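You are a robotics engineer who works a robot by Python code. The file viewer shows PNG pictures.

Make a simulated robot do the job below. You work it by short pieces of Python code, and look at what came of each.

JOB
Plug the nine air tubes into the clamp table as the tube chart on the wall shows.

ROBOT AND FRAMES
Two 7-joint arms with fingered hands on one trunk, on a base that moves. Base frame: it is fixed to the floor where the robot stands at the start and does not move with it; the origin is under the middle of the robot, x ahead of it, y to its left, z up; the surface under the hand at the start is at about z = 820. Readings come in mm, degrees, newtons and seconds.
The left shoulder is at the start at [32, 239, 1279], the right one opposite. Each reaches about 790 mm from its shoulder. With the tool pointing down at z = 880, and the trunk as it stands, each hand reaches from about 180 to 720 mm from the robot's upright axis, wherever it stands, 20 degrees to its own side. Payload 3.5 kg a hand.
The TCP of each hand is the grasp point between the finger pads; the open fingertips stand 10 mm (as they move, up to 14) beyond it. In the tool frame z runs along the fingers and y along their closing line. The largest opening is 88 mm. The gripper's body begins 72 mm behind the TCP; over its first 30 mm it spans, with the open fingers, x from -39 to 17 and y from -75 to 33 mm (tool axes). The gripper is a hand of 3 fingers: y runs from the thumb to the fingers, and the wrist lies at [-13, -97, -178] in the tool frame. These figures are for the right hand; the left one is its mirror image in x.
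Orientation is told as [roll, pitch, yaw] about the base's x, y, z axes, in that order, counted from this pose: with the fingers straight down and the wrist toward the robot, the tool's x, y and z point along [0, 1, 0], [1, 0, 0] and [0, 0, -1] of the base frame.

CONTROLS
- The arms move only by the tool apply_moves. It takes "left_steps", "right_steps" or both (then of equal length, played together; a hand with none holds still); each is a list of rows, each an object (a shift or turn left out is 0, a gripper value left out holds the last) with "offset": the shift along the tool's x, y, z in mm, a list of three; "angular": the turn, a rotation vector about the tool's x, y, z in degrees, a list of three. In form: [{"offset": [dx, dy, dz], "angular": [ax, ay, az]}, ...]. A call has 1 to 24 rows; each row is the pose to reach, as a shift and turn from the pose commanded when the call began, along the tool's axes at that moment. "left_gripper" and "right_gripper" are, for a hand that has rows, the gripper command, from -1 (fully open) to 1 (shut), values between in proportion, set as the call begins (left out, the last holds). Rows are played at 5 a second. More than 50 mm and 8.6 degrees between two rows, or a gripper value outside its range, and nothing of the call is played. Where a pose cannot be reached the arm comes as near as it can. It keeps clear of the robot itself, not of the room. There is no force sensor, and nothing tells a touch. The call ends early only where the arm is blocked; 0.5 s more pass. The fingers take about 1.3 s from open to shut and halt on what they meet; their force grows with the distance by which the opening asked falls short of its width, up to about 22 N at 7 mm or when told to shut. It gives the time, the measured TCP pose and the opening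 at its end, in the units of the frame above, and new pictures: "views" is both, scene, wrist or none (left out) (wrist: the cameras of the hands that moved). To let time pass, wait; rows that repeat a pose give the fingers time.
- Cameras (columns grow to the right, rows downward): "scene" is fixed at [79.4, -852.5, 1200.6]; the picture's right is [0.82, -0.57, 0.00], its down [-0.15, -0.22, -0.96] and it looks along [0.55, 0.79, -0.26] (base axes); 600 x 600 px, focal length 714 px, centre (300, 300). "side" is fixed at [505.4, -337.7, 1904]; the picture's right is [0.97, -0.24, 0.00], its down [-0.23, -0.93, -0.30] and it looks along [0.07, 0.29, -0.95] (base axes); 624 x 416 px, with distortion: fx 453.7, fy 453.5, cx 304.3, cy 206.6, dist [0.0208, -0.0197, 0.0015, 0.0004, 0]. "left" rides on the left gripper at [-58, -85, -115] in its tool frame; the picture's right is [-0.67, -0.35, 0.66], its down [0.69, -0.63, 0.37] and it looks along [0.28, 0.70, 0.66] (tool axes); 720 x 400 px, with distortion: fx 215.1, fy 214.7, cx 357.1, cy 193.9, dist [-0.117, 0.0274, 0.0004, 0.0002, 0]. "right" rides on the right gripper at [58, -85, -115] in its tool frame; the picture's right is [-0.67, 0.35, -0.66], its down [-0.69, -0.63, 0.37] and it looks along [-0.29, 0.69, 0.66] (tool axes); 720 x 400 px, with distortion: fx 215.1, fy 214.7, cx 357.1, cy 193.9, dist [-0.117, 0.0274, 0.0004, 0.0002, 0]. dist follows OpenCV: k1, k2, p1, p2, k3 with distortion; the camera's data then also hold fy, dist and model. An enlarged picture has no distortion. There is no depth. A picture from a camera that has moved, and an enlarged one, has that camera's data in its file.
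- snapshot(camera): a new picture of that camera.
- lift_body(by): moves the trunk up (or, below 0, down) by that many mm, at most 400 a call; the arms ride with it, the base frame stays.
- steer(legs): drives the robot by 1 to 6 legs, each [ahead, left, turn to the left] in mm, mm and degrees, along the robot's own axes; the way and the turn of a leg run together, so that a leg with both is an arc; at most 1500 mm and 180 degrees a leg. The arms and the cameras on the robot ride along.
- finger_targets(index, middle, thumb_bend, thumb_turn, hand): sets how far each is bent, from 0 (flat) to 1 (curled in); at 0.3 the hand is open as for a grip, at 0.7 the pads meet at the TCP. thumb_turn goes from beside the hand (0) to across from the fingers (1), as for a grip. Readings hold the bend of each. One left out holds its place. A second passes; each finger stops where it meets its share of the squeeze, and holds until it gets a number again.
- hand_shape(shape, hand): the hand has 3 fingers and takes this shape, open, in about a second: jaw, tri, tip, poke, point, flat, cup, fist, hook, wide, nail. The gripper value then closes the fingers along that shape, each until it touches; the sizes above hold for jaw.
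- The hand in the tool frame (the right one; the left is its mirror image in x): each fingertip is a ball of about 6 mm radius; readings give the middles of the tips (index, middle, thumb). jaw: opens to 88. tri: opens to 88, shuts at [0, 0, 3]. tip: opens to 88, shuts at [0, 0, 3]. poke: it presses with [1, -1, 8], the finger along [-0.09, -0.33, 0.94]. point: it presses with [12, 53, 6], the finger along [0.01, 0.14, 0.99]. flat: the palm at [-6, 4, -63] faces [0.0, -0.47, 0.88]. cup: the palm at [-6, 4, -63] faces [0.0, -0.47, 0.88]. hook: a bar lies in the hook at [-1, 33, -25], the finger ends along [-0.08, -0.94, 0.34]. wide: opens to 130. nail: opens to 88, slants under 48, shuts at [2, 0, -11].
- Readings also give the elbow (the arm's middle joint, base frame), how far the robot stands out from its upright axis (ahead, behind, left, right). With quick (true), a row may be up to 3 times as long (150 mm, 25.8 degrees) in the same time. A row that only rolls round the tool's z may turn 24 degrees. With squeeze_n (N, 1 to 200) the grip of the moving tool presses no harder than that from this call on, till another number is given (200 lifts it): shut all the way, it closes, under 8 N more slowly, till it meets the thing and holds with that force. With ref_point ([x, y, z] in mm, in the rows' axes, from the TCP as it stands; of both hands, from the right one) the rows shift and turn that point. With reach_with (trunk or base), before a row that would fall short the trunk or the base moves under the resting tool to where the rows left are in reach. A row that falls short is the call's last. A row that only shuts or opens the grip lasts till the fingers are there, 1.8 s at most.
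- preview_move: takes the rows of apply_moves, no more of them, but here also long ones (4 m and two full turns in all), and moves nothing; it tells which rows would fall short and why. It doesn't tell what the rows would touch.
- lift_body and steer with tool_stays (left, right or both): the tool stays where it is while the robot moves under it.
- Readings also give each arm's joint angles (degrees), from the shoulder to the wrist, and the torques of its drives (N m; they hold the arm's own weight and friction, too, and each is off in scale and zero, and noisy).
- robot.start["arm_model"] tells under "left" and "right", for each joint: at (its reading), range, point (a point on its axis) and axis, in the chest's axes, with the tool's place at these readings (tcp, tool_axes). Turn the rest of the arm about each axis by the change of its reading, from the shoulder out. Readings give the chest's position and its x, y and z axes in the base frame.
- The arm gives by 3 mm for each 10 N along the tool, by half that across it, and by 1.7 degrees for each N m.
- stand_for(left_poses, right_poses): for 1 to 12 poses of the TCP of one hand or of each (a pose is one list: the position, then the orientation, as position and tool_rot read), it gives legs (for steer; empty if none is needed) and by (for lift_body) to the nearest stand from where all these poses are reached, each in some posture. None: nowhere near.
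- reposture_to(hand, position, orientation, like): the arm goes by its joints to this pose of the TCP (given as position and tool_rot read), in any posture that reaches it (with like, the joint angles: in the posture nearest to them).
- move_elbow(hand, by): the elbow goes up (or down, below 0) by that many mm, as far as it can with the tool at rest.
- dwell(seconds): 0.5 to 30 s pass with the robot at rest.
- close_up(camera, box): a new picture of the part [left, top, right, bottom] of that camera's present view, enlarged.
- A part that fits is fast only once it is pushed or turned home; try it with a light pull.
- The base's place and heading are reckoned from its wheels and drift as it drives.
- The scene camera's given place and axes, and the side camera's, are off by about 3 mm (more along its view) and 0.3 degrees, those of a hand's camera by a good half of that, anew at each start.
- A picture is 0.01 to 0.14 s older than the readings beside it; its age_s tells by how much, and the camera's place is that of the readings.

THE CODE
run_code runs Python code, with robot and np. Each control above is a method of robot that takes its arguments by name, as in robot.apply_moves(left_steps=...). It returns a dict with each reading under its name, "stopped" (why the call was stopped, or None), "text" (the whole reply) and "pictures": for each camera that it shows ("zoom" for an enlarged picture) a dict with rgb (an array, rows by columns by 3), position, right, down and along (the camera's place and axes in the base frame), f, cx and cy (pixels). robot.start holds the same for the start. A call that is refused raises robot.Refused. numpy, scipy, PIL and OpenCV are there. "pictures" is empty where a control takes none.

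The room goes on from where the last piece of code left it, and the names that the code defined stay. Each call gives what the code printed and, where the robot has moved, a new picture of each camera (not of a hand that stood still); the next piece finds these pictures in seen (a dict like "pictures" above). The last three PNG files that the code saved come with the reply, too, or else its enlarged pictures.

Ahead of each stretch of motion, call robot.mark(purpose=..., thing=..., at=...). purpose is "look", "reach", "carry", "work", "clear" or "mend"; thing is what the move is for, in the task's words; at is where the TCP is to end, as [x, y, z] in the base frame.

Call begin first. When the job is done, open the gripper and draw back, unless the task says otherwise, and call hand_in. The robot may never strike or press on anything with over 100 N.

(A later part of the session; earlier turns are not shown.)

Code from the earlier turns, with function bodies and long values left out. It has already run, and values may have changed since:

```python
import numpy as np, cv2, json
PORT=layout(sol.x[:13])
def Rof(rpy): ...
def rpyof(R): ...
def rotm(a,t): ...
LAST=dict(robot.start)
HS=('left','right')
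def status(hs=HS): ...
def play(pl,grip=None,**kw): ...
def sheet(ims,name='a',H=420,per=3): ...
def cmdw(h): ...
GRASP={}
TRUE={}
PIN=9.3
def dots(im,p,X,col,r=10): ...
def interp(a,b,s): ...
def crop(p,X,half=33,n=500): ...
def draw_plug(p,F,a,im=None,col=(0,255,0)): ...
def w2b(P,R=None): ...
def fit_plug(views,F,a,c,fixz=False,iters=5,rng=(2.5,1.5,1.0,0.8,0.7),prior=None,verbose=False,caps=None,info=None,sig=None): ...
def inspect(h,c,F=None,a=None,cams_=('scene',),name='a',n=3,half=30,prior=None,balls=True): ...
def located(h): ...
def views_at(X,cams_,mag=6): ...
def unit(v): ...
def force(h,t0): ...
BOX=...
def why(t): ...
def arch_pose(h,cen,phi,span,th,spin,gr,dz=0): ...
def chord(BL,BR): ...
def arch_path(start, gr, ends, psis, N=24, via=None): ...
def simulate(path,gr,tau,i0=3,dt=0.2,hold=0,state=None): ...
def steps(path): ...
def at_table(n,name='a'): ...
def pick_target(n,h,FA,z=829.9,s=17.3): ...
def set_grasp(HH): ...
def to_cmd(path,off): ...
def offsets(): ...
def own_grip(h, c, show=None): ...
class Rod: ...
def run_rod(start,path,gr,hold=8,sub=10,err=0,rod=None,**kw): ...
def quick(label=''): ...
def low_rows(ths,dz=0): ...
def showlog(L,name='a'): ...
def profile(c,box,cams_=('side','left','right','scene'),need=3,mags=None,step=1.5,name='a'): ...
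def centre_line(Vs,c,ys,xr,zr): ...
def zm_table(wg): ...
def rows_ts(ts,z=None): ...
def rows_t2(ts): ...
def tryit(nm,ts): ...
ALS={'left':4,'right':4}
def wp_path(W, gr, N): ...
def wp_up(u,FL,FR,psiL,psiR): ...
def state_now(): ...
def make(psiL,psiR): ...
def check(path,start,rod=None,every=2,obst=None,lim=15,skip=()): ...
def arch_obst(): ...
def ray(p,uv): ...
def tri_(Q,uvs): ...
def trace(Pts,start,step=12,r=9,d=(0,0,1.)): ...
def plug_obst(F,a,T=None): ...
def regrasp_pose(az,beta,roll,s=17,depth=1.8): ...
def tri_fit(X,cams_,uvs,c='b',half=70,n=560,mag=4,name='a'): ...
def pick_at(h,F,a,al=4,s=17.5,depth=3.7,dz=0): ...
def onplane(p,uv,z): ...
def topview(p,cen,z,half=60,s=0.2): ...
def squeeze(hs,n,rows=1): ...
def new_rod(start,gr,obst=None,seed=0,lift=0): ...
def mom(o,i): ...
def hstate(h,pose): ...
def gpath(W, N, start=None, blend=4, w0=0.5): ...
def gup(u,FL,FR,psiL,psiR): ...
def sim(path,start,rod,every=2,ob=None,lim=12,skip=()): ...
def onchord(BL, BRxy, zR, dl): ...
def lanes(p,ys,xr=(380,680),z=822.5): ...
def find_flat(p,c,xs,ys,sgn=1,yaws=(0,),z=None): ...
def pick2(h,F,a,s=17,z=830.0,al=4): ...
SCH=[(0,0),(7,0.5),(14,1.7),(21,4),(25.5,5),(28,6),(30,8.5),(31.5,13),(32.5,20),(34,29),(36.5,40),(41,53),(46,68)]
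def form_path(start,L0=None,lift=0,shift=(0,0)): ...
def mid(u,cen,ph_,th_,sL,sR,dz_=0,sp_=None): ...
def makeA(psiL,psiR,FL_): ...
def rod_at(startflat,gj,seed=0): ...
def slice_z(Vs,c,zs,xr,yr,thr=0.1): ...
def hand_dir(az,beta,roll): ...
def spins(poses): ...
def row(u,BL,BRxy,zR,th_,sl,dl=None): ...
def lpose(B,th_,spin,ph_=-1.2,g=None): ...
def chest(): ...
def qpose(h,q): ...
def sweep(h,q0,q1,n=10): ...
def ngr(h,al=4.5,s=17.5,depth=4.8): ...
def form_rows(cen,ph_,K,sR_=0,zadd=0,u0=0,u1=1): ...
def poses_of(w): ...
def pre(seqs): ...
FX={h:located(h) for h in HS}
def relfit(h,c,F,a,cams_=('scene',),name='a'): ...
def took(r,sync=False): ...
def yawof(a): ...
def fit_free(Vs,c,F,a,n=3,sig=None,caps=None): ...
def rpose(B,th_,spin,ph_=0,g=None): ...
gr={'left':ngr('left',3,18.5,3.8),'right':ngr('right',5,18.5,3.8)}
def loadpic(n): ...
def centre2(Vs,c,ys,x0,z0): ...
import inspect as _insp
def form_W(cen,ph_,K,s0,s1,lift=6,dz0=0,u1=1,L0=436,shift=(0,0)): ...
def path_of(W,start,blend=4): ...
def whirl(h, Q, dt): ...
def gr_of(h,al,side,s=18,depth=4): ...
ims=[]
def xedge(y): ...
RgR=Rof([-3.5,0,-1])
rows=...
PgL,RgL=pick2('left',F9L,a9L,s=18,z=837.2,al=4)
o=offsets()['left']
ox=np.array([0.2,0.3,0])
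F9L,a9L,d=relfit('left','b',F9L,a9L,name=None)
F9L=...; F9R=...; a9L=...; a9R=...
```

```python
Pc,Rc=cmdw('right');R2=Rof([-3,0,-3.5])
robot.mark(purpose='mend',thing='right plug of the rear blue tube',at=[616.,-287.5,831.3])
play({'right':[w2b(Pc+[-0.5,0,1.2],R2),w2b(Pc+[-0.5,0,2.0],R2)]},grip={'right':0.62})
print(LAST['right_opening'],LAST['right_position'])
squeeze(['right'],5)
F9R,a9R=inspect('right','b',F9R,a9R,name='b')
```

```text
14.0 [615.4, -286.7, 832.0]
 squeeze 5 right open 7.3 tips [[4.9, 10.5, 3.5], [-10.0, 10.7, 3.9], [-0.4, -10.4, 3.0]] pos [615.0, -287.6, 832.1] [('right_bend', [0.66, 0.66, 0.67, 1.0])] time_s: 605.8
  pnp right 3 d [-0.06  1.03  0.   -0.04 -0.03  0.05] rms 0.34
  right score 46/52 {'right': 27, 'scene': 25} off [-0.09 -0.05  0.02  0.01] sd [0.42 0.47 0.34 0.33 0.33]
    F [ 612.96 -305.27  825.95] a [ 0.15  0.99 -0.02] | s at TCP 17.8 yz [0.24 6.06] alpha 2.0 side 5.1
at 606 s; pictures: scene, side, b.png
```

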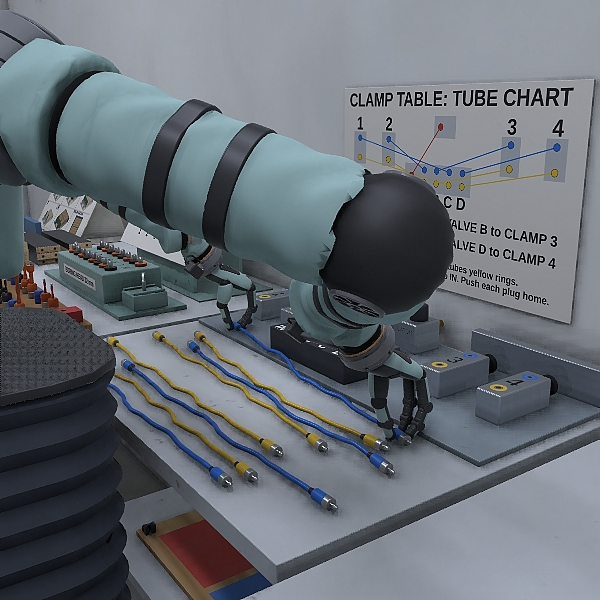

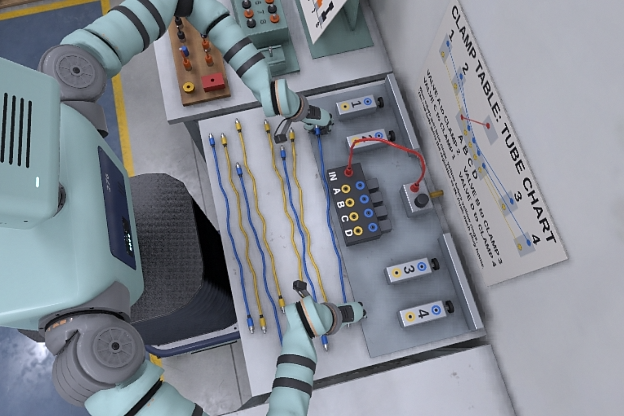

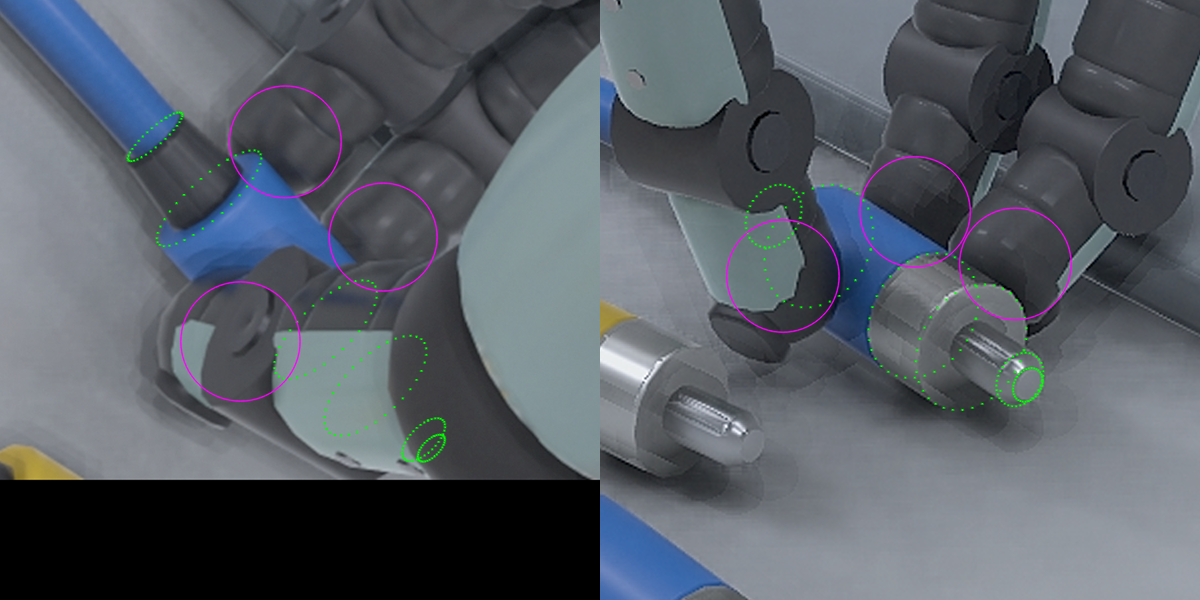

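```python
def edge_pose(h,y,lean=5.5,spin=7,side=0,depth=3.1,inn=4.0):
    sg=1 if h=='left' else -1;R=rotm([0,1,0],np.radians(-spin))@Rof([sg*lean,0,sg*(-side)*-1*-1 if False else (-side if h=='left' else side)*-1*-1])
    return np.array([xedge(y)+inn,y,833.8])-R@[0,-0.3,depth],R
def edge_pose(h,y,lean=5.5,spin=7,side=0,depth=3.1,inn=4.0):
    sg=1 if h=='left' else -1;R=rotm([0,1,0],np.radians(-spin))@Rof([sg*lean,0,-sg*side])
    return np.array([xedge(y)+inn,y,833.8])-R@[0,-0.3,depth],R
E={'left':edge_pose('left',179.5,side=2.5),'right':edge_pose('right',-288.0,side=2)}
for h in HS: print(h,E[h][0],E[h][1]@GRASP[h][1],E[h][1]@gr_of(h,5.5,2.5)[1],E[h][1][:,1])
Pl,Rl=cmdw('left');Pr,Rr=cmdw('right');oo={'left':np.array([0.2,0.2,-0.3]),'right':np.array([0.8,-1.2,-0.6])}
R2=Rof([-4,0,-7.5]);PL_,RL_=E['left'][0]+oo['left'],E['left'][1];PR_,RR_=E['right'][0]+oo['right'],E['right'][1]
rR=[(Pr+[0,0,-2.5],interp((Pr,Rr),(Pr,R2),0.5)[1]),(Pr+[0,0,-4.5],R2),(Pr+[0,0,0],R2),(Pr+[0.5,0,7],R2),(Pr+[6,0,13.5],interp((Pr,R2),(Pr,RR_),0.3)[1]),(Pr+[18,0,15],interp((Pr,R2),(Pr,RR_),0.7)[1]),(PR_+[-2,0,7],RR_)]+[(PR_+[0,0,d],RR_) for d in (3,-0.5,-3,-4.8)]
rL=[(Pl,Rl),(Pl+[0,0,1],Rl),(Pl+[0,0,2.5],Rl),(Pl+[-0.5,0,5],Rl),(Pl+[-4,0,7],interp((Pl,Rl),(Pl,RL_),0.3)[1]),(Pl+[-11,0.3,7.5],interp((Pl,Rl),(Pl,RL_),0.7)[1]),(PL_+[1.5,0,6.5],RL_)]+[(PL_+[0,0,d],RL_) for d in (3,-0.5,-3,-4.8)]
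print(steps({'left':[(Pl,Rl)]+rL,'right':[(Pr,Rr)]+rR}),pre({'left':rL,'right':rR}))
```

```text
left [647.17 179.19 836.9 ] [ 0.01 -1.   -0.01] [-0. -1.  0.] [ 0.99 -0.04  0.12]
right [ 645.45 -287.69  836.9 ] [ 0.06  1.   -0.05] [0.01 1.   0.  ] [0.99 0.03 0.12]
{'left': (np.float64(7.0), np.float64(3.7)), 'right': (np.float64(12.1), np.float64(4.7))} {'left': 'ok', 'right': 'ok'}
at 606 s; pictures: scene, side
```

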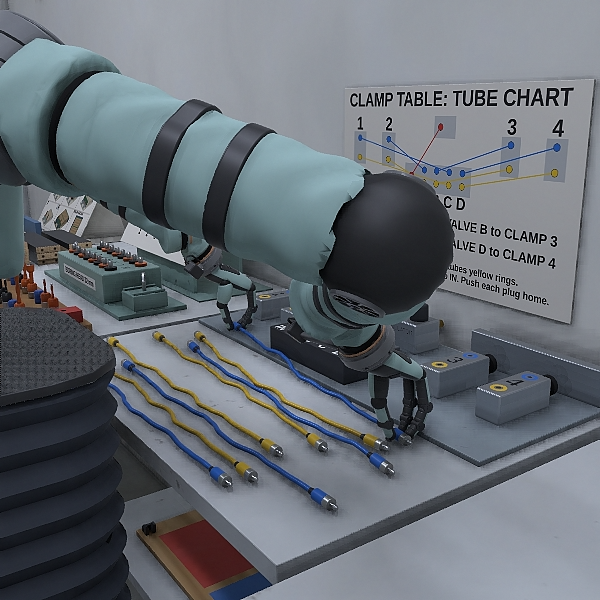

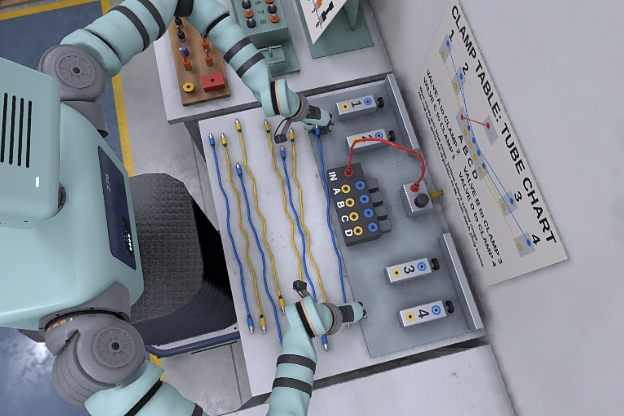

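```python
robot.mark(purpose='carry',thing='rear blue tube: seat its plugs in the fingertips on the plate edge',at=[float(v) for v in E['right'][0]])
play({'left':[w2b(*p) for p in rL],'right':[w2b(*p) for p in rR]},grip={'left':1,'right':1},squeeze_n=5);status()
print(LAST['left_fingertips'],LAST['right_fingertips'])
FL,aL=inspect('left','b',np.array([647.2,196.3,833.8]),np.array([0,-1.,0]),name='a');FR,aR=inspect('right','b',np.array([645.3,-305.5,833.8]),np.array([0,1.,0]),name='b')
```

```text
t 608.5 stopped None base [159.8, -41.2, -0.0] chest [154.6, -43.1, 1209.1]
  left [645.8, 180.7, 837.8] [5.6, -7.4, -2.1] open 10.5 q [55.5, 59.8, -81.5, 111.1, 34.1, -72.6, 107.0] elbow [406.5, 411.6, 1123.7] cmd [646.07 180.1  832.3 ] [ 5.81 -6.99 -2.41]
  right [645.9, -287.7, 838.2] [-5.7, -7.3, 2.2] open 0.1 q [49.4, 62.3, -74.5, 111.2, 33.4, -70.2, 100.8] elbow [384.2, -504.9, 1115.3] cmd [ 645.84 -288.18  832.  ] [-5.75 -7.    2.13]
[[-4.5, 10.9, 2.7], [8.8, 9.8, 3.5], [0.0, -10.7, 1.6]] [[5.8, 4.9, 2.5], [-9.8, 1.7, 3.3], [-0.3, -5.4, 2.4]]
  pnp left 3 d [ 0.14  0.25 -0.62  0.    0.02  0.02] rms 0.15
  left score 57/63 {'left': 29, 'scene': 34} off [-0.05  0.    0.    0.  ] sd [0.45 0.68 0.33 0.19 0.14]
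    F [647.62 197.58 833.76] a [-0. -1.  0.] | s at TCP 17.1 yz [-0.05  2.87] alpha 5.5 side 2.0
  pnp right 2 d [-0.13  1.09 -0.88 -0.01  0.02  0.03] rms 0.14
  right score 2/3 {'right': 0, 'scene': 3} off [ 0. -0. -0. -0.] sd [14.95 14.37 14.99 16.21 14.83]
    F [ 647.14 -300.4   837.34] a [-0.3   0.95 -0.1 ] | s at TCP 13.6 yz [-3.17  0.43] alpha 1.8 side -15.9
at 608 s; pictures: scene, right, left, side, a.png, b.png
```

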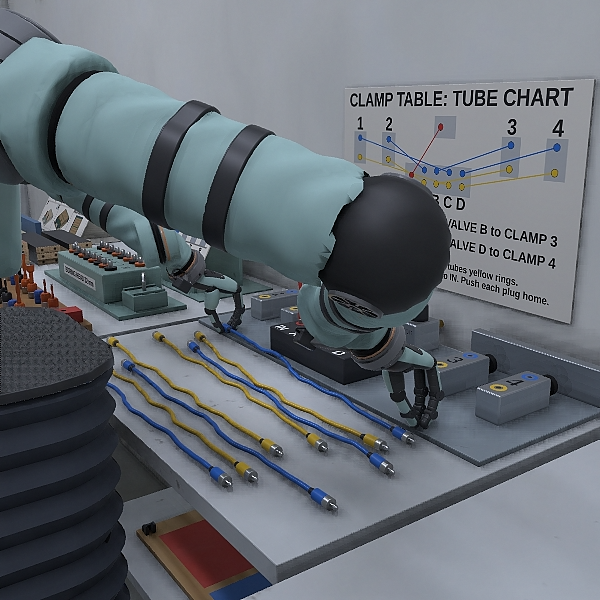

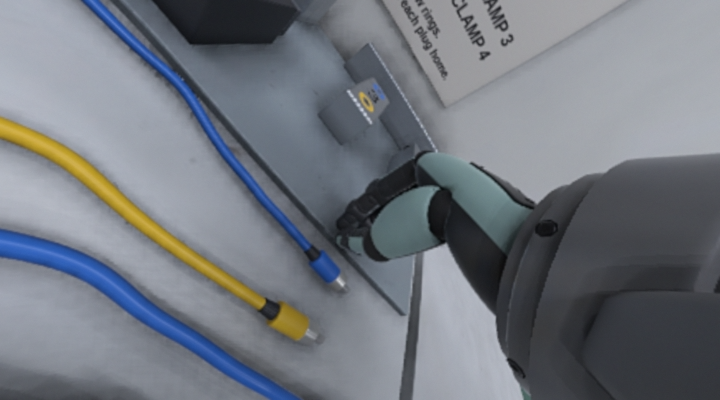

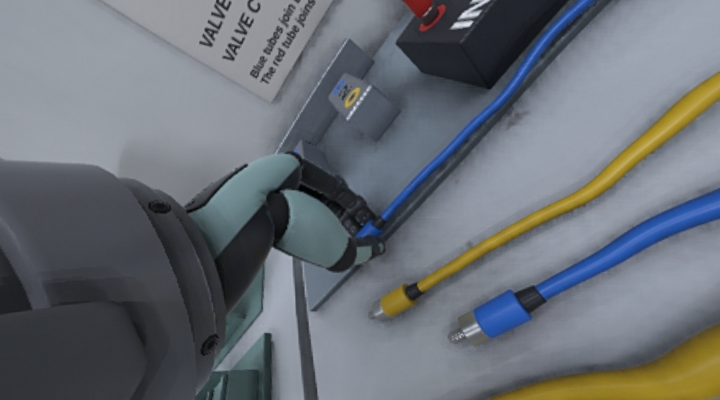

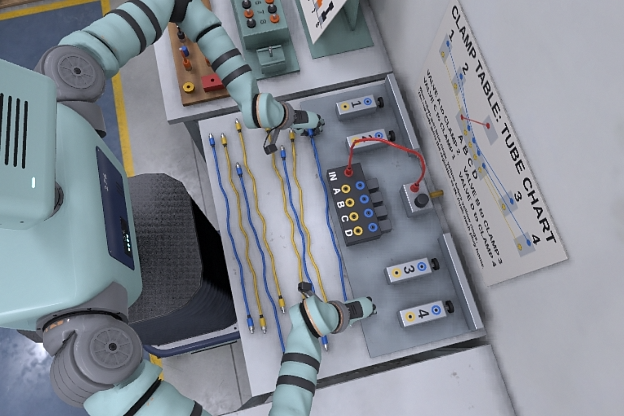

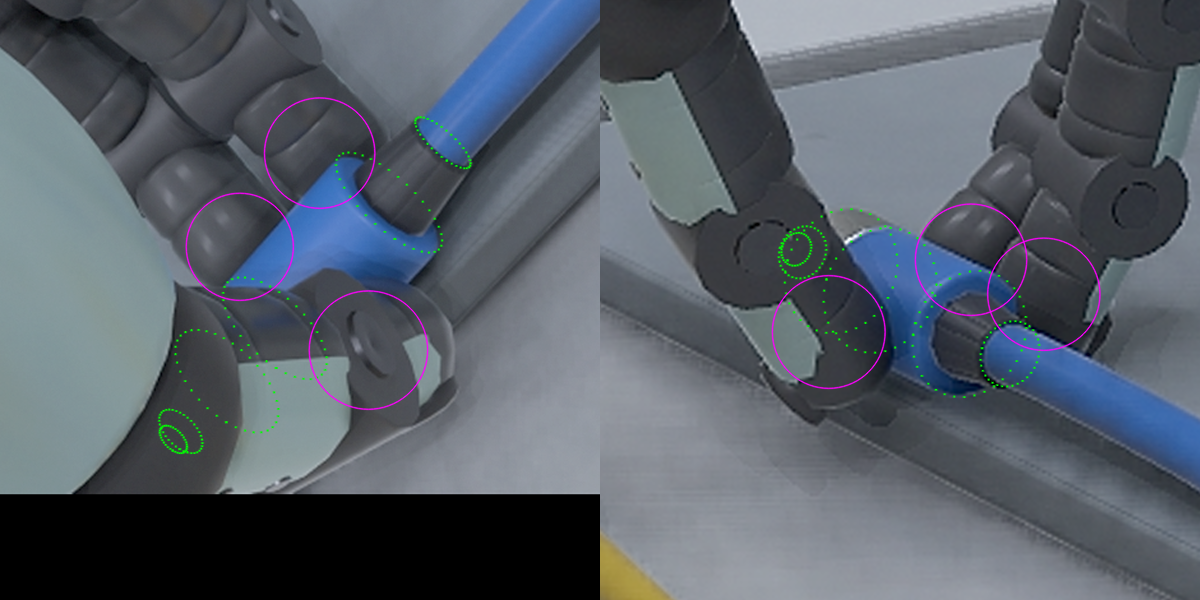

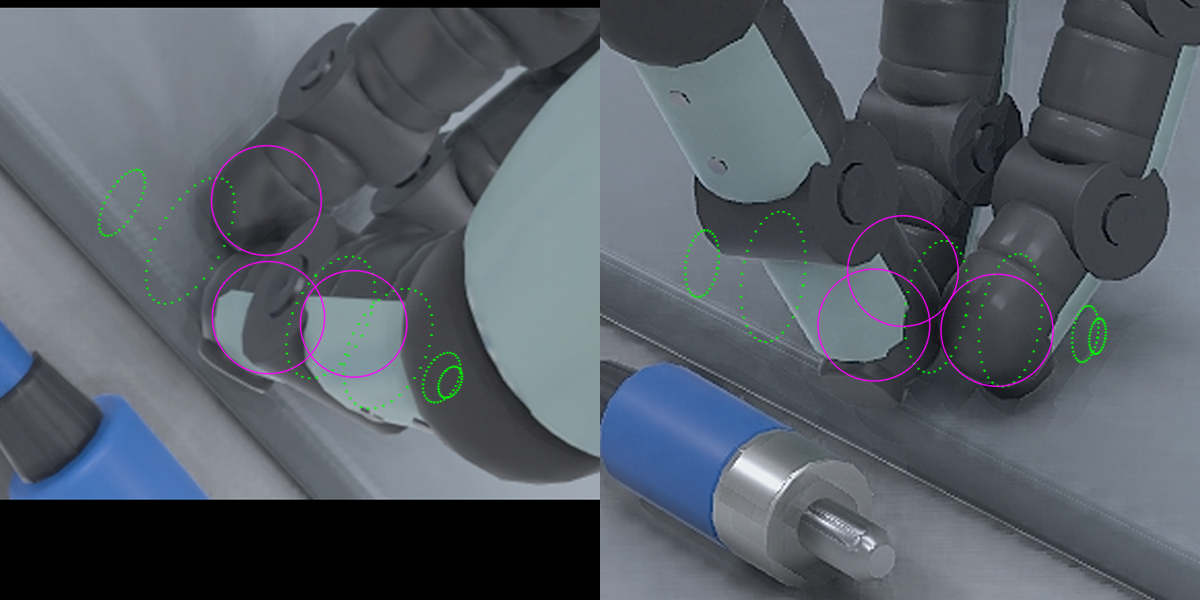

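```python
FX['right']=located('right');F9R=np.array([615,-305,825.9]);a9R=unit([0.1,1,0]);Vs=views_at(F9R+15*a9R,['right','scene'],5)
best=find_flat(Vs[1],'b',[610,614,618,622],[-308,-304,-300],sgn=1,yaws=(-6,));print(best)
F9R,a9R,sc,inf=fit_free(Vs,'b',best[1],best[2],n=4);print(F9R,a9R,sc);sheet([draw_plug(crop(v,F9R+15*a9R,45,600),F9R,a9R) for v in Vs],'a',H=600)
```

```text
None
Traceback (most recent call last):
  File "code296", line 4, in <module>
    F9R,a9R,sc,inf=fit_free(Vs,'b',best[1],best[2],n=4);print(F9R,a9R,sc);sheet([draw_plug(crop(v,F9R+15*a9R,45,600),F9R,a9R) for v in Vs],'a',H=600)
                                   ~~~~^^^
TypeError: 'NoneType' object is not subscriptable
at 608 s; pictures: 3998_zoom.png, 4000_zoom.png, 4001_zoom.png
```

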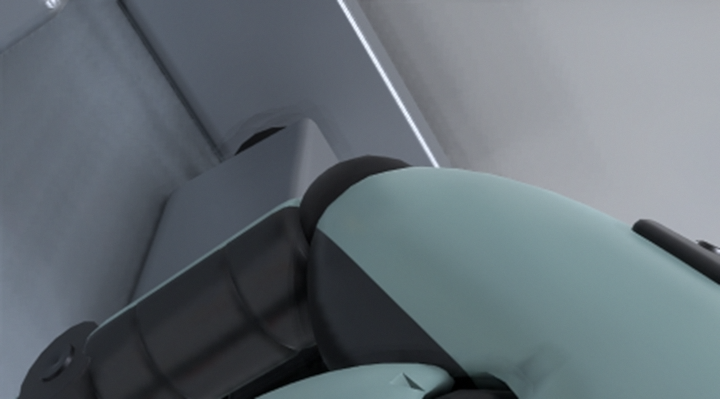

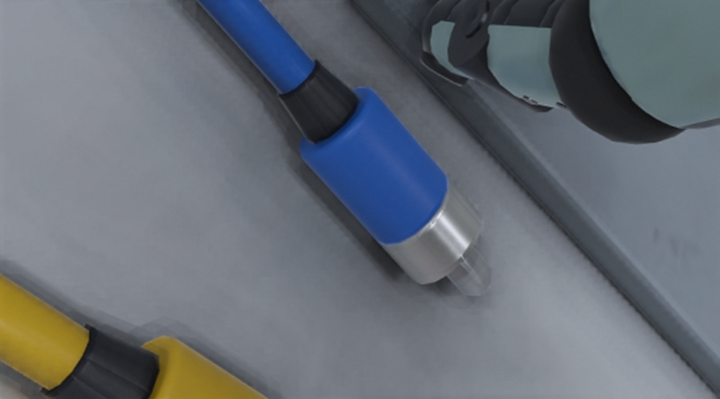

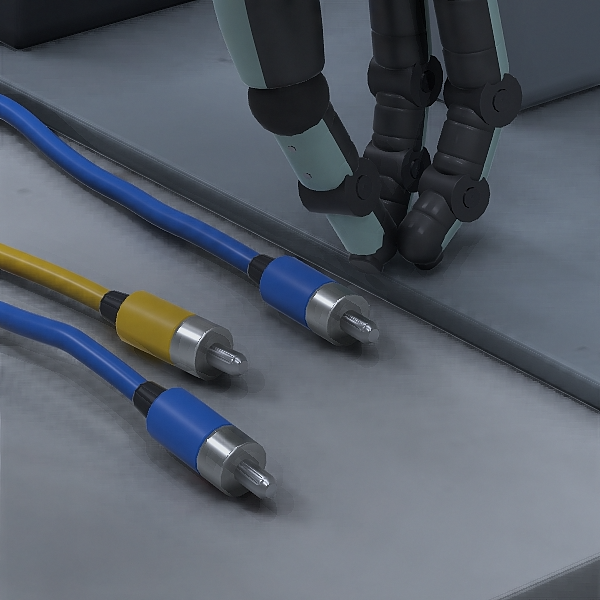

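```python
F9R,a9R,sc,inf=fit_free(Vs,'b',F9R,a9R,n=6);print(F9R,a9R,sc);sheet([draw_plug(crop(v,F9R+15*a9R,45,500),F9R,a9R) for v in Vs],'a',H=500)
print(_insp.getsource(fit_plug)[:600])
```

```text
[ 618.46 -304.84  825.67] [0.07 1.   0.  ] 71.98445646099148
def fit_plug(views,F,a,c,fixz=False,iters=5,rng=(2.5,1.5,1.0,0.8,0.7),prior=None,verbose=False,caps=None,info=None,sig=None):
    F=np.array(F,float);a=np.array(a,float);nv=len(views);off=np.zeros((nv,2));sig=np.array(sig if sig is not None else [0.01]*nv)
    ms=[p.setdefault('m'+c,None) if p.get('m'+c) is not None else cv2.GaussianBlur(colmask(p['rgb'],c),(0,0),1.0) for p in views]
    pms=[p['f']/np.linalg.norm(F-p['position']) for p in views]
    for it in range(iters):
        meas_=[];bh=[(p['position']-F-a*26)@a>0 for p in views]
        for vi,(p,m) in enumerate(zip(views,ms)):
at 608 s; pictures: a.png
```

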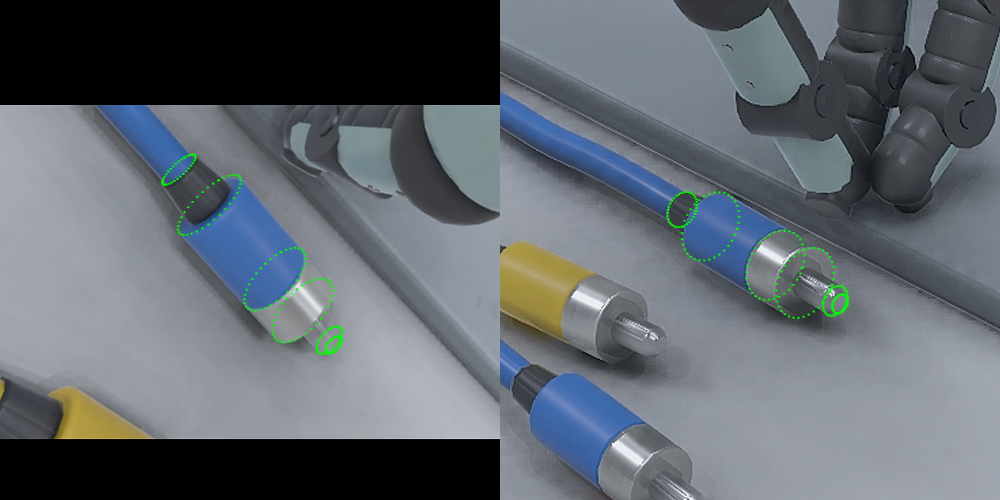

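```python
Pg,Rg=pick2('right',F9R,a9R,s=17.5,z=829.3,al=2);Pg[0]-=1.0;print(Pg,rpyof(Rg));Pr,Rr=cmdw('right');ox=np.array([0.2,-1.0,0])
rows=[(Pr+[0,0,8],Rr),(Pr+[-6,0,16],interp((Pr,Rr),(Pr,Rg),0.3)[1]),(Pg+ox+[9,0,19],interp((Pr,Rr),(Pr,Rg),0.7)[1]),(Pg+ox+[1,0,17],Rg),(Pg+ox+[0,0,13],Rg),(Pg+ox+[0,0,7],Rg),(Pg+ox+[0,0,2.5],Rg),(Pg+ox,Rg)]
robot.mark(purpose='mend',thing='right plug of the rear blue tube',at=[float(v) for v in Pg])
play({'right':[w2b(*p) for p in rows]},grip={'right':0.59});status(['right'])
F9R,a9R,d=relfit('right','b',F9R,a9R,name='a')
if abs(d[0])<1.6 and abs(d[1])<3 and d[2]<5.5:
    squeeze(['right'],6);squeeze(['right'],10);F9R,a9R=inspect('right','b',F9R,a9R,name='b')
```

```text
[ 619.01 -287.26  829.3 ] [-2.    0.   -4.06]
t 610.4 stopped None base [159.8, -41.2, -0.0] chest [155.3, -42.1, 1208.8]
  right [616.6, -287.1, 831.6] [-2.5, -0.2, -3.8] open 16.8 q [48.4, 63.5, -73.1, 114.0, 43.2, -74.5, 104.0] elbow [380.0, -512.3, 1116.7] cmd [ 618.81 -287.6   829.8 ] [-2.    0.   -3.95]
  right score 59/64 s17.5 in tool [-0.1  2.3  5.3] a [ 1.    0.02 -0.03] tcp [ 617.36 -287.12  831.03]
 squeeze 6 right open 9.6 tips [[5.1, 10.9, 3.0], [-8.7, 10.9, 3.3], [-0.7, -10.2, 2.9]] pos [618.2, -287.4, 830.5] [('right_bend', [0.65, 0.65, 0.67, 1.0])] time_s: 611.3
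 squeeze 10 right open 7.9 tips [[5.1, 10.9, 3.0], [-8.7, 10.9, 3.3], [0.4, -10.1, 2.3]] pos [618.2, -287.3, 830.7] [('right_bend', [0.65, 0.66, 0.67, 1.0])] time_s: 612.0
  pnp right 3 d [-0.47  0.8  -0.18  0.   -0.    0.03] rms 0.38
  right score 48/52 {'right': 28, 'scene': 24} off [-0.01 -0.03 -0.   -0.  ] sd [0.41 0.46 0.33 0.31 0.32]
    F [ 617.3  -304.58  825.97] a [ 0.12  0.99 -0.02] | s at TCP 17.2 yz [1.17 4.43] alpha 1.1 side 2.7
at 612 s; pictures: scene, right, side, a.png, b.png
```

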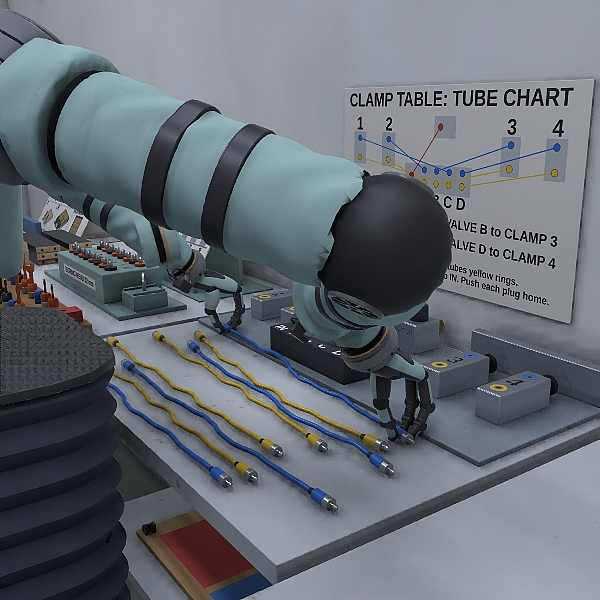

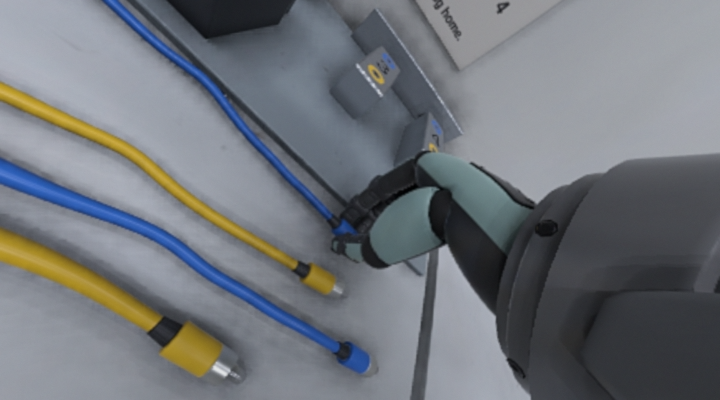

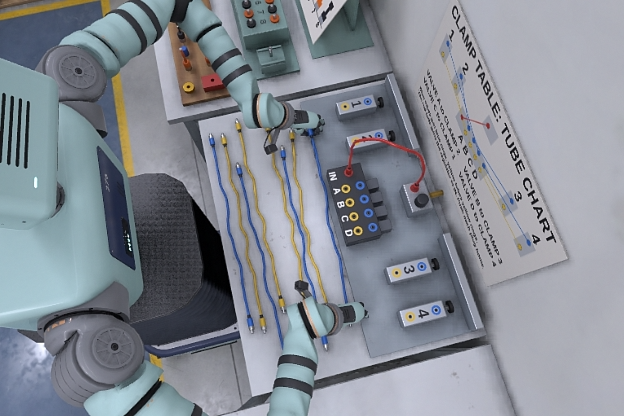

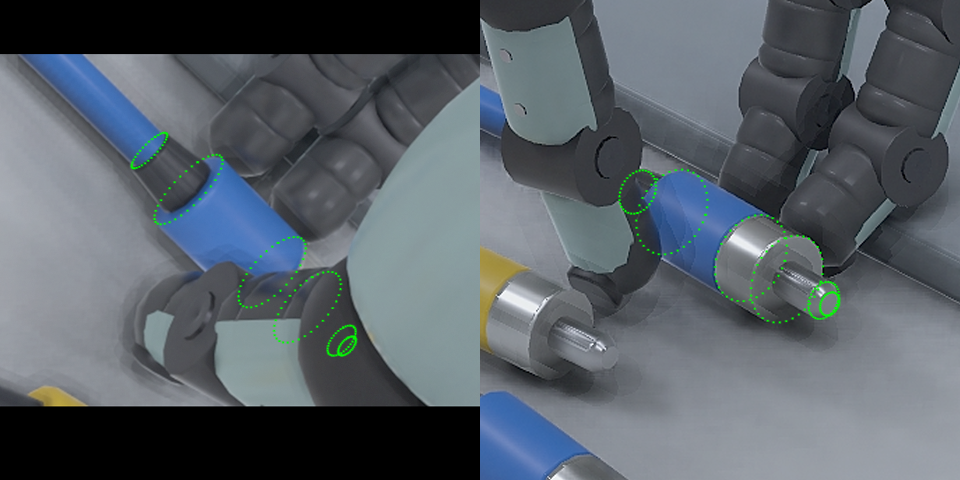

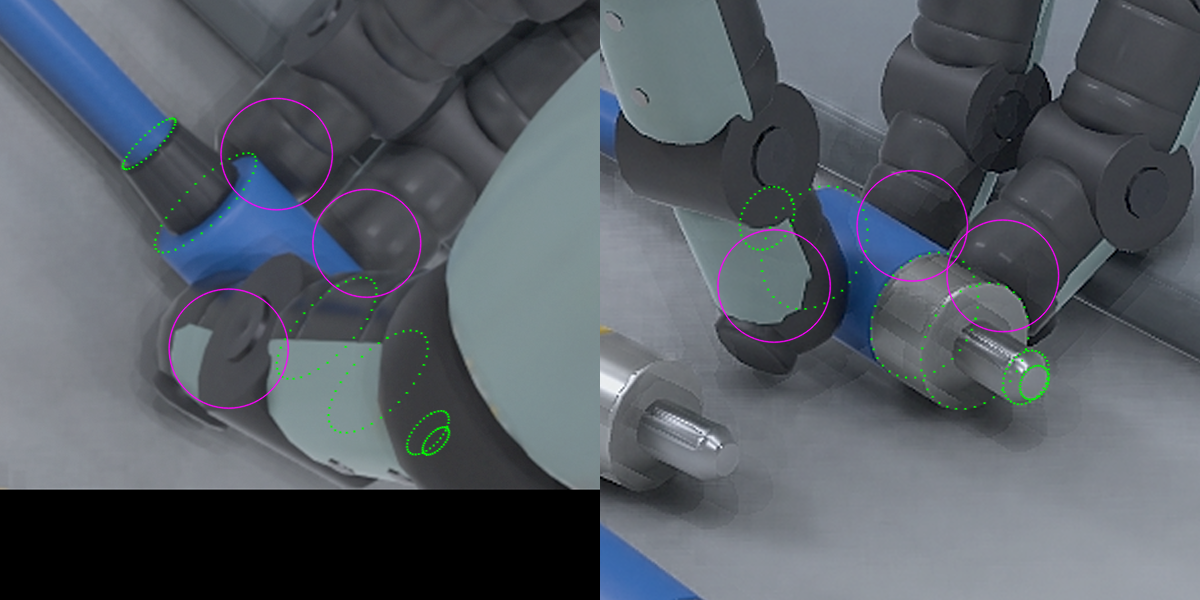

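```python
E['right']=edge_pose('right',-288.3,lean=6,side=2.5);Pr,Rr=cmdw('right');PR_,RR_=E['right'][0]+[-0.3,-1.0,-0.6],E['right'][1];ri=lambda u:interp((Pr,Rr),(Pr,RR_),u)[1]
rR=[(Pr+[0,0,3],Rr),(Pr+[0.5,0,9],ri(0.1)),(Pr+[5,0,15],ri(0.35)),(Pr+[16,-0.3,16],ri(0.7)),(PR_+[-1.5,0,7],RR_),(PR_+[0,0,4],RR_)]
robot.mark(purpose='carry',thing='rear blue tube: seat its right plug in the fingertips on the plate edge',at=[float(v) for v in E['right'][0]])
play({'right':[w2b(*p) for p in rR]});status(['right']);FR,aR=inspect('right','b',name='a');t0=np.array(LAST['right_joint torques'])
if LAST['right_opening']>4:
    play({'right':[w2b(PR_+[0,0,d],RR_) for d in (0.5,-3,-6,-8)]});status(['right']);print(force('right',t0));FR,aR=inspect('right','b',np.array([645.3,-305.5,833.8]),np.array([0,1.,0]),name='b')
```

```text
t 613.6 stopped None base [159.8, -41.2, -0.0] chest [155.7, -42.2, 1209.0]
  right [644.9, -287.4, 840.3] [-6.7, -7.0, 2.8] open 8.4 q [49.9, 62.8, -74.7, 112.3, 34.2, -71.3, 100.3] elbow [385.7, -508.3, 1120.7] cmd [ 644.74 -288.26  840.79] [-6.31 -6.99  2.63]
  pnp right 2 d [ 0.03  0.44  0.38  0.   -0.02  0.02] rms 0.25
  right score 48/52 {'right': 28, 'scene': 24} off [ 0.25 -0.23 -0.01  0.03] sd [0.45 0.56 0.33 0.59 0.51]
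    F [ 646.62 -305.25  837.07] a [-0.01  1.   -0.07] | s at TCP 17.2 yz [0.86 4.18] alpha 2.5 side 1.9
t 614.8 stopped None base [159.8, -41.3, -0.0] chest [154.7, -41.9, 1208.2]
  right [644.1, -286.6, 836.2] [-6.5, -7.7, 2.8] open 9.4 q [49.1, 62.1, -74.5, 111.3, 32.6, -70.7, 100.5] elbow [382.6, -507.0, 1116.2] cmd [ 644.74 -288.26  828.79] [-6.31 -6.99  2.63]
[ -2.6   1.7 -15.9]
  pnp right 2 d [ 0.09  0.28  0.3   0.   -0.01  0.01] rms 0.06
  right score 48/51 {'right': 28, 'scene': 23} off [-0.3   0.11  0.03 -0.03] sd [0.44 0.47 0.32 0.4  0.32]
    F [ 646.38 -305.74  834.06] a [ 0.    1.   -0.02] | s at TCP 18.4 yz [1.3  2.77] alpha 5.0 side 2.6
at 615 s; pictures: scene, right, side, a.png, b.png
```

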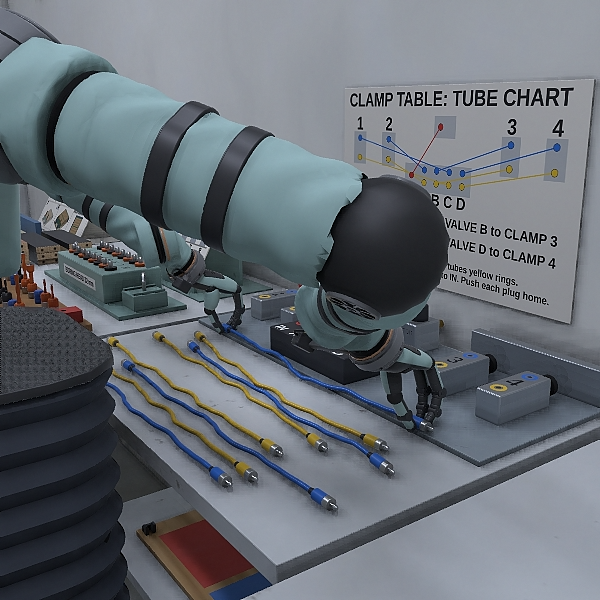

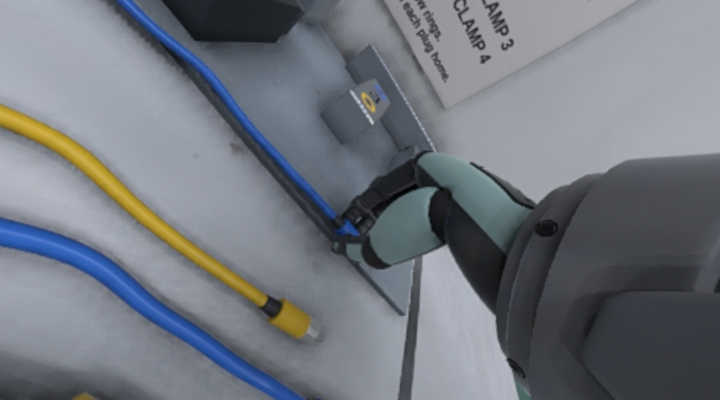

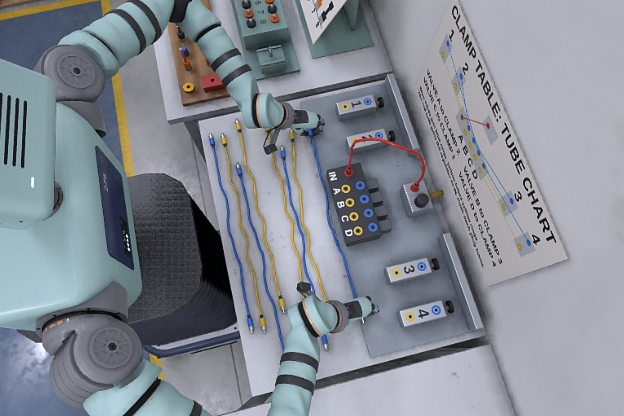

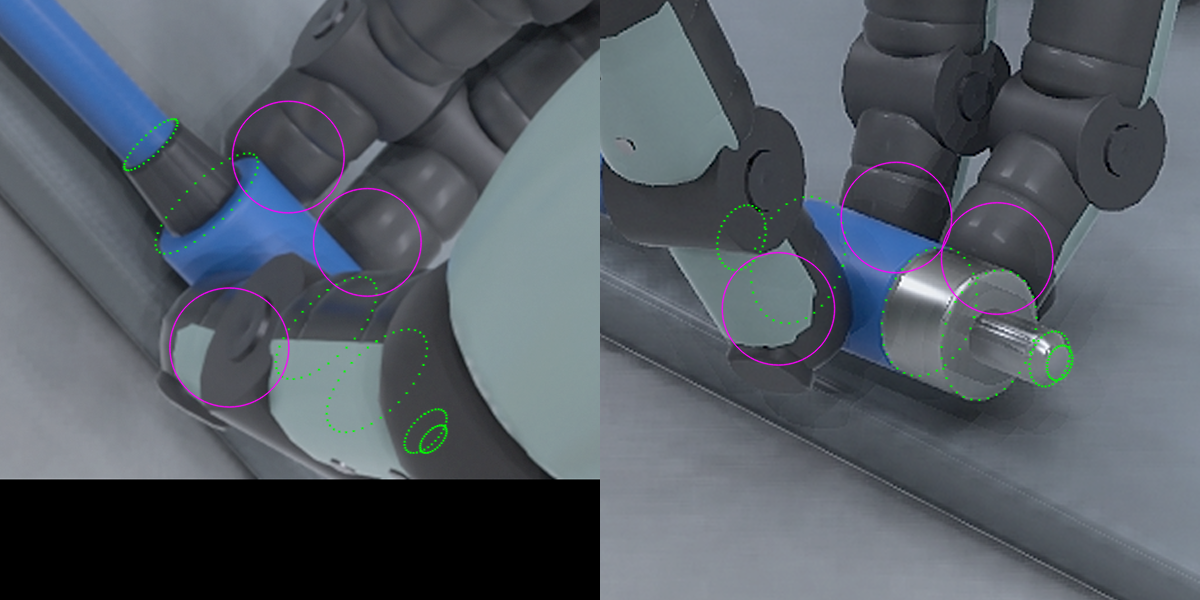

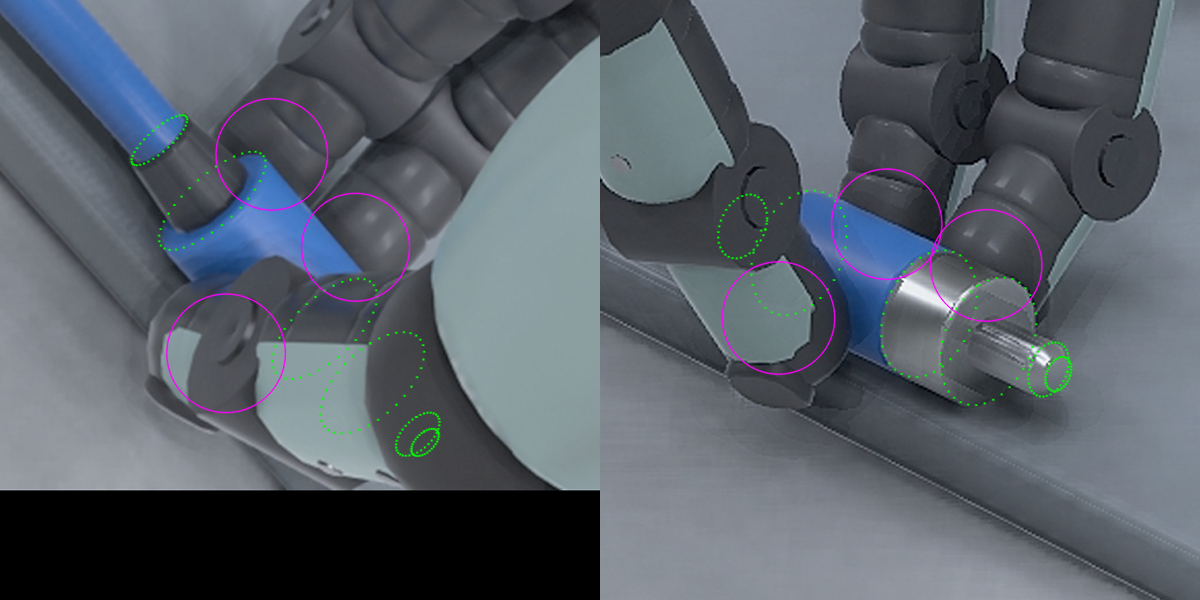

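```python
for h in HS: gr[h]=GRASP[h];ALS[h]=np.degrees(np.arcsin(-GRASP[h][1][2]))
def form_W(cen,ph_,K,s0,s1,lift=6,dz0=0,u1=1,L0=436,shift=(0,0),zb=0):
    W=[];n=len(SCH)-1
    for i,(t,dl) in enumerate(SCH):
        u=i/n;z=max(826+0.35*t+1.5,824.8+43*np.sin(np.radians(t)))+zb+lift*min(1,i/3);z=max(z,cen[2]+min(i,3)*1.5) if i else cen[2];sR=s0+(s1-s0)*u;e=np.clip((i-1)/6,0,1);e=e*e*(3-2*e)
        W.append(mid(u*u1,[cen[0]+shift[0]*e,cen[1]+shift[1]*u*u,z],ph_,t,K+sR,sR,dz0*max(0,1-i/5),L0-dl))
    return W
start={h:TRUE[h] for h in HS};sp0,ph0,span0=spins(start);B={h:hstate(h,start[h]) for h in HS};print(sp0,ph0,span0)
K=sp0[0]-sp0[1];cen=(B['left'][0]+B['right'][0])/2
W1=form_W(cen,ph0,K,sp0[1],10,L0=span0,shift=(-22,-8),zb=8)
path=path_of(W1,start);print(steps({h:[start[h]]+path[h] for h in HS}))
off={'left':(np.array([-0.3,-0.3,-0.5]),offsets()['left'][1]),'right':(np.array([0.3,-1.2,-0.5]),np.eye(3))}
print(pre({h:[(P+off[h][0],R@off[h][1]) for P,R in path[h]] for h in HS}))
rod=new_rod(start,gr,lift=0);o=sim(path,start,rod,every=3)
st2={h:path[h][-1] for h in HS};w0=W1[-1];c2=(np.array(w0[1:4])+np.array(w0[4:7]))/2;print(c2)
hv={'left':PORT['2b']+[0,0,PIN+4],'right':PORT['Ab']+[0,0,PIN+4]}
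W2=[[0]+list(w0[1:]),mid(0.25,[625,-35,945],-4,62,17,17),mid(0.48,[672,20,975],-15,82,27,27),gup(0.66,[790,140,940],[712,-25,925],8,62),gup(0.8,hv['left']+[-3,4,34],hv['right']+[0,0,3],14,70),gup(0.9,hv['left']+[0,0,22],hv['right'],28,70),gup(1,hv['left'],hv['right'],36,70)]
p2=gpath(W2,20);print(steps({h:[st2[h]]+p2[h] for h in HS}))
print(pre({h:path[h][2::3]+p2[h] for h in HS}))
import copy
o2=sim(p2,st2,copy.deepcopy(rod),every=2)
```

```text
[np.float64(7.377882626986051), np.float64(7.765805969465704)] -0.14259968111166774 435.33219396137343
{'left': (np.float64(9.7), np.float64(7.0)), 'right': (np.float64(7.2), np.float64(7.3))}
{'left': 'ok', 'right': 'ok'}
2 L al -7.7 tw +0.2 sd +1.0 | R al -7.8 tw +0.3 sd -1.2 zmid 854 gap 69 [(11.0, 'middle', 'plate')] [(11.2, 'middle', 'plate')]
5 L al -6.0 tw +0.1 sd +0.8 | R al -5.9 tw +0.2 sd -1.0 zmid 885 gap 74 [] []
8 L al -0.3 tw +0.0 sd -0.1 | R al -0.3 tw +0.0 sd +0.0 zmid 929 gap 73 [] []
11 L al -0.1 tw +0.0 sd -0.1 | R al -0.1 tw +0.0 sd -0.0 zmid 974 gap 71 [] []
14 L al -0.3 tw +0.0 sd -0.1 | R al -0.3 tw +0.0 sd -0.1 zmid 974 gap 71 [] []
[624.97 -62.08 869.73]
{'left': (np.float64(30.2), np.float64(8.2)), 'right': (np.float64(35.1), np.float64(7.8))}
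{'left': 'ok', 'right': 'r16 body 6.0'}
1 L al -0.6 tw +0.1 sd +0.1 | R al -0.6 tw +0.1 sd -0.2 zmid 1011 gap 72 [] []
3 L al -0.2 tw +0.1 sd +0.1 | R al -0.2 tw +0.1 sd -0.2 zmid 1056 gap 73 [] []
5 L al -0.1 tw +0.2 sd +0.2 | R al -0.2 tw +0.2 sd -0.3 zmid 1091 gap 76 [] []
7 L al -0.4 tw +0.4 sd +0.3 | R al -0.5 tw +0.3 sd -0.4 zmid 1121 gap 77 [] []
9 L al +0.3 tw +0.4 sd -0.1 | R al +0.4 tw +0.5 sd +0.0 zmid 1135 gap 78 [] []
11 L al +0.8 tw +0.4 sd -0.7 | R al +2.0 tw +0.8 sd +1.2 zmid 1139 gap 49 [] []
13 L al +2.3 tw +0.9 sd -1.5 | R al +4.8 tw +0.5 sd +4.0 zmid 1128 gap 22 [] []
15 L al +2.5 tw +1.8 sd -2.1 | R al +4.5 tw +0.4 sd +4.8 zmid 1108 gap 9 [] [(10.0, 'thumb', 'plug IN')]
17 L al +2.6 tw +2.5 sd -3.3 | R al +3.4 tw +0.0 sd +4.5 zmid 1101 gap 1 [] [(9.8, 'thumb', 'plug IN')]
19 L al +2.6 tw +2.2 sd -4.3 | R al +3.0 tw -0.3 sd +3.7 zmid 1095 gap -4 [] [(9.8, 'thumb', 'plug IN')]
22 L al +2.5 tw +1.8 sd -4.1 | R al +3.3 tw -0.6 sd +3.8 zmid 1095 gap -5 [] [(9.8, 'thumb', 'plug IN')]
at 615 s; pictures: scene, side
```

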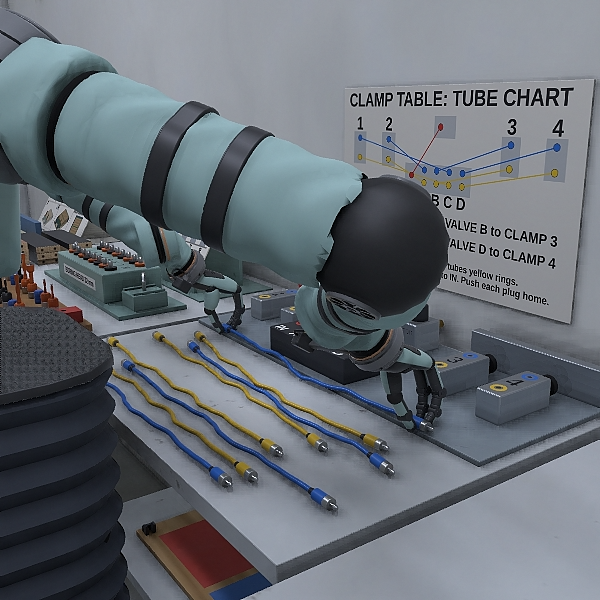

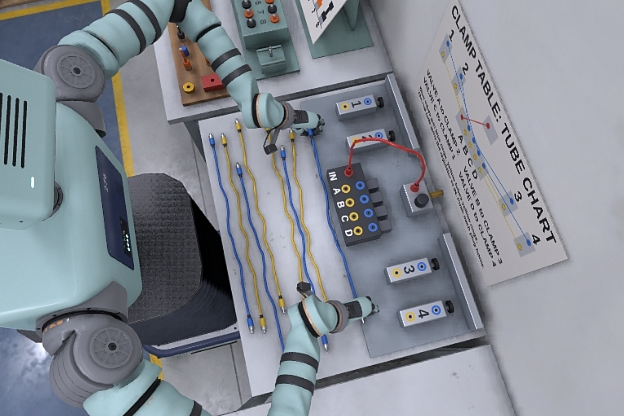

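```python
def full(s1,psiR,psiL=36,s_mid=None,N=20):
    W1=form_W(cen,ph0,K,sp0[1],s1,L0=span0,shift=(-22,-8),zb=8);path=path_of(W1,start);w0=W1[-1];sm=s_mid or (s1+5,s1+0.62*(psiR-35-s1)+5)
    W2=[[0]+list(w0[1:]),mid(0.25,[625,-35,945],-4,62,sm[0],sm[0]),mid(0.48,[672,20,975],-15,82,sm[1],sm[1]),gup(0.66,[790,140,940],[712,-25,925],psiR-54,psiR-8),gup(0.8,hv['left']+[-3,4,34],hv['right']+[0,0,3],max(5,psiR-56),psiR),gup(0.9,hv['left']+[0,0,22],hv['right'],psiL-10,psiR),gup(1,hv['left'],hv['right'],psiL,psiR)]
    return path,gpath(W2,N)
for s1,psiR in ((10,50),(10,56),(10,62),(0,70),(-8,70),(-15,70)):
    pa,pb=full(s1,psiR);print(s1,psiR,pre({h:pa[h][1::2]+pb[h][1::2] for h in HS}),steps(pb))
```

```text
10 50 {'left': 'ok', 'right': 'r14 body 23.0'} {'left': (np.float64(30.3), np.float64(12.6)), 'right': (np.float64(34.9), np.float64(6.3))}
10 56 {'left': 'ok', 'right': 'r14 body 26.0'} {'left': (np.float64(30.2), np.float64(13.0)), 'right': (np.float64(35.0), np.float64(6.9))}
10 62 {'left': 'ok', 'right': 'r13 body 16.0'} {'left': (np.float64(30.2), np.float64(12.8)), 'right': (np.float64(35.0), np.float64(7.6))}
0 70 {'left': 'ok', 'right': 'r13 body 35.0'} {'left': (np.float64(30.1), np.float64(7.3)), 'right': (np.float64(35.1), np.float64(10.3))}
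-8 70 {'left': 'ok', 'right': 'ok'} {'left': (np.float64(30.0), np.float64(7.3)), 'right': (np.float64(35.1), np.float64(11.6))}
-15 70 {'left': 'ok', 'right': 'ok'} {'left': (np.float64(30.0), np.float64(7.9)), 'right': (np.float64(35.1), np.float64(12.7))}
at 615 s; pictures: scene, side
```

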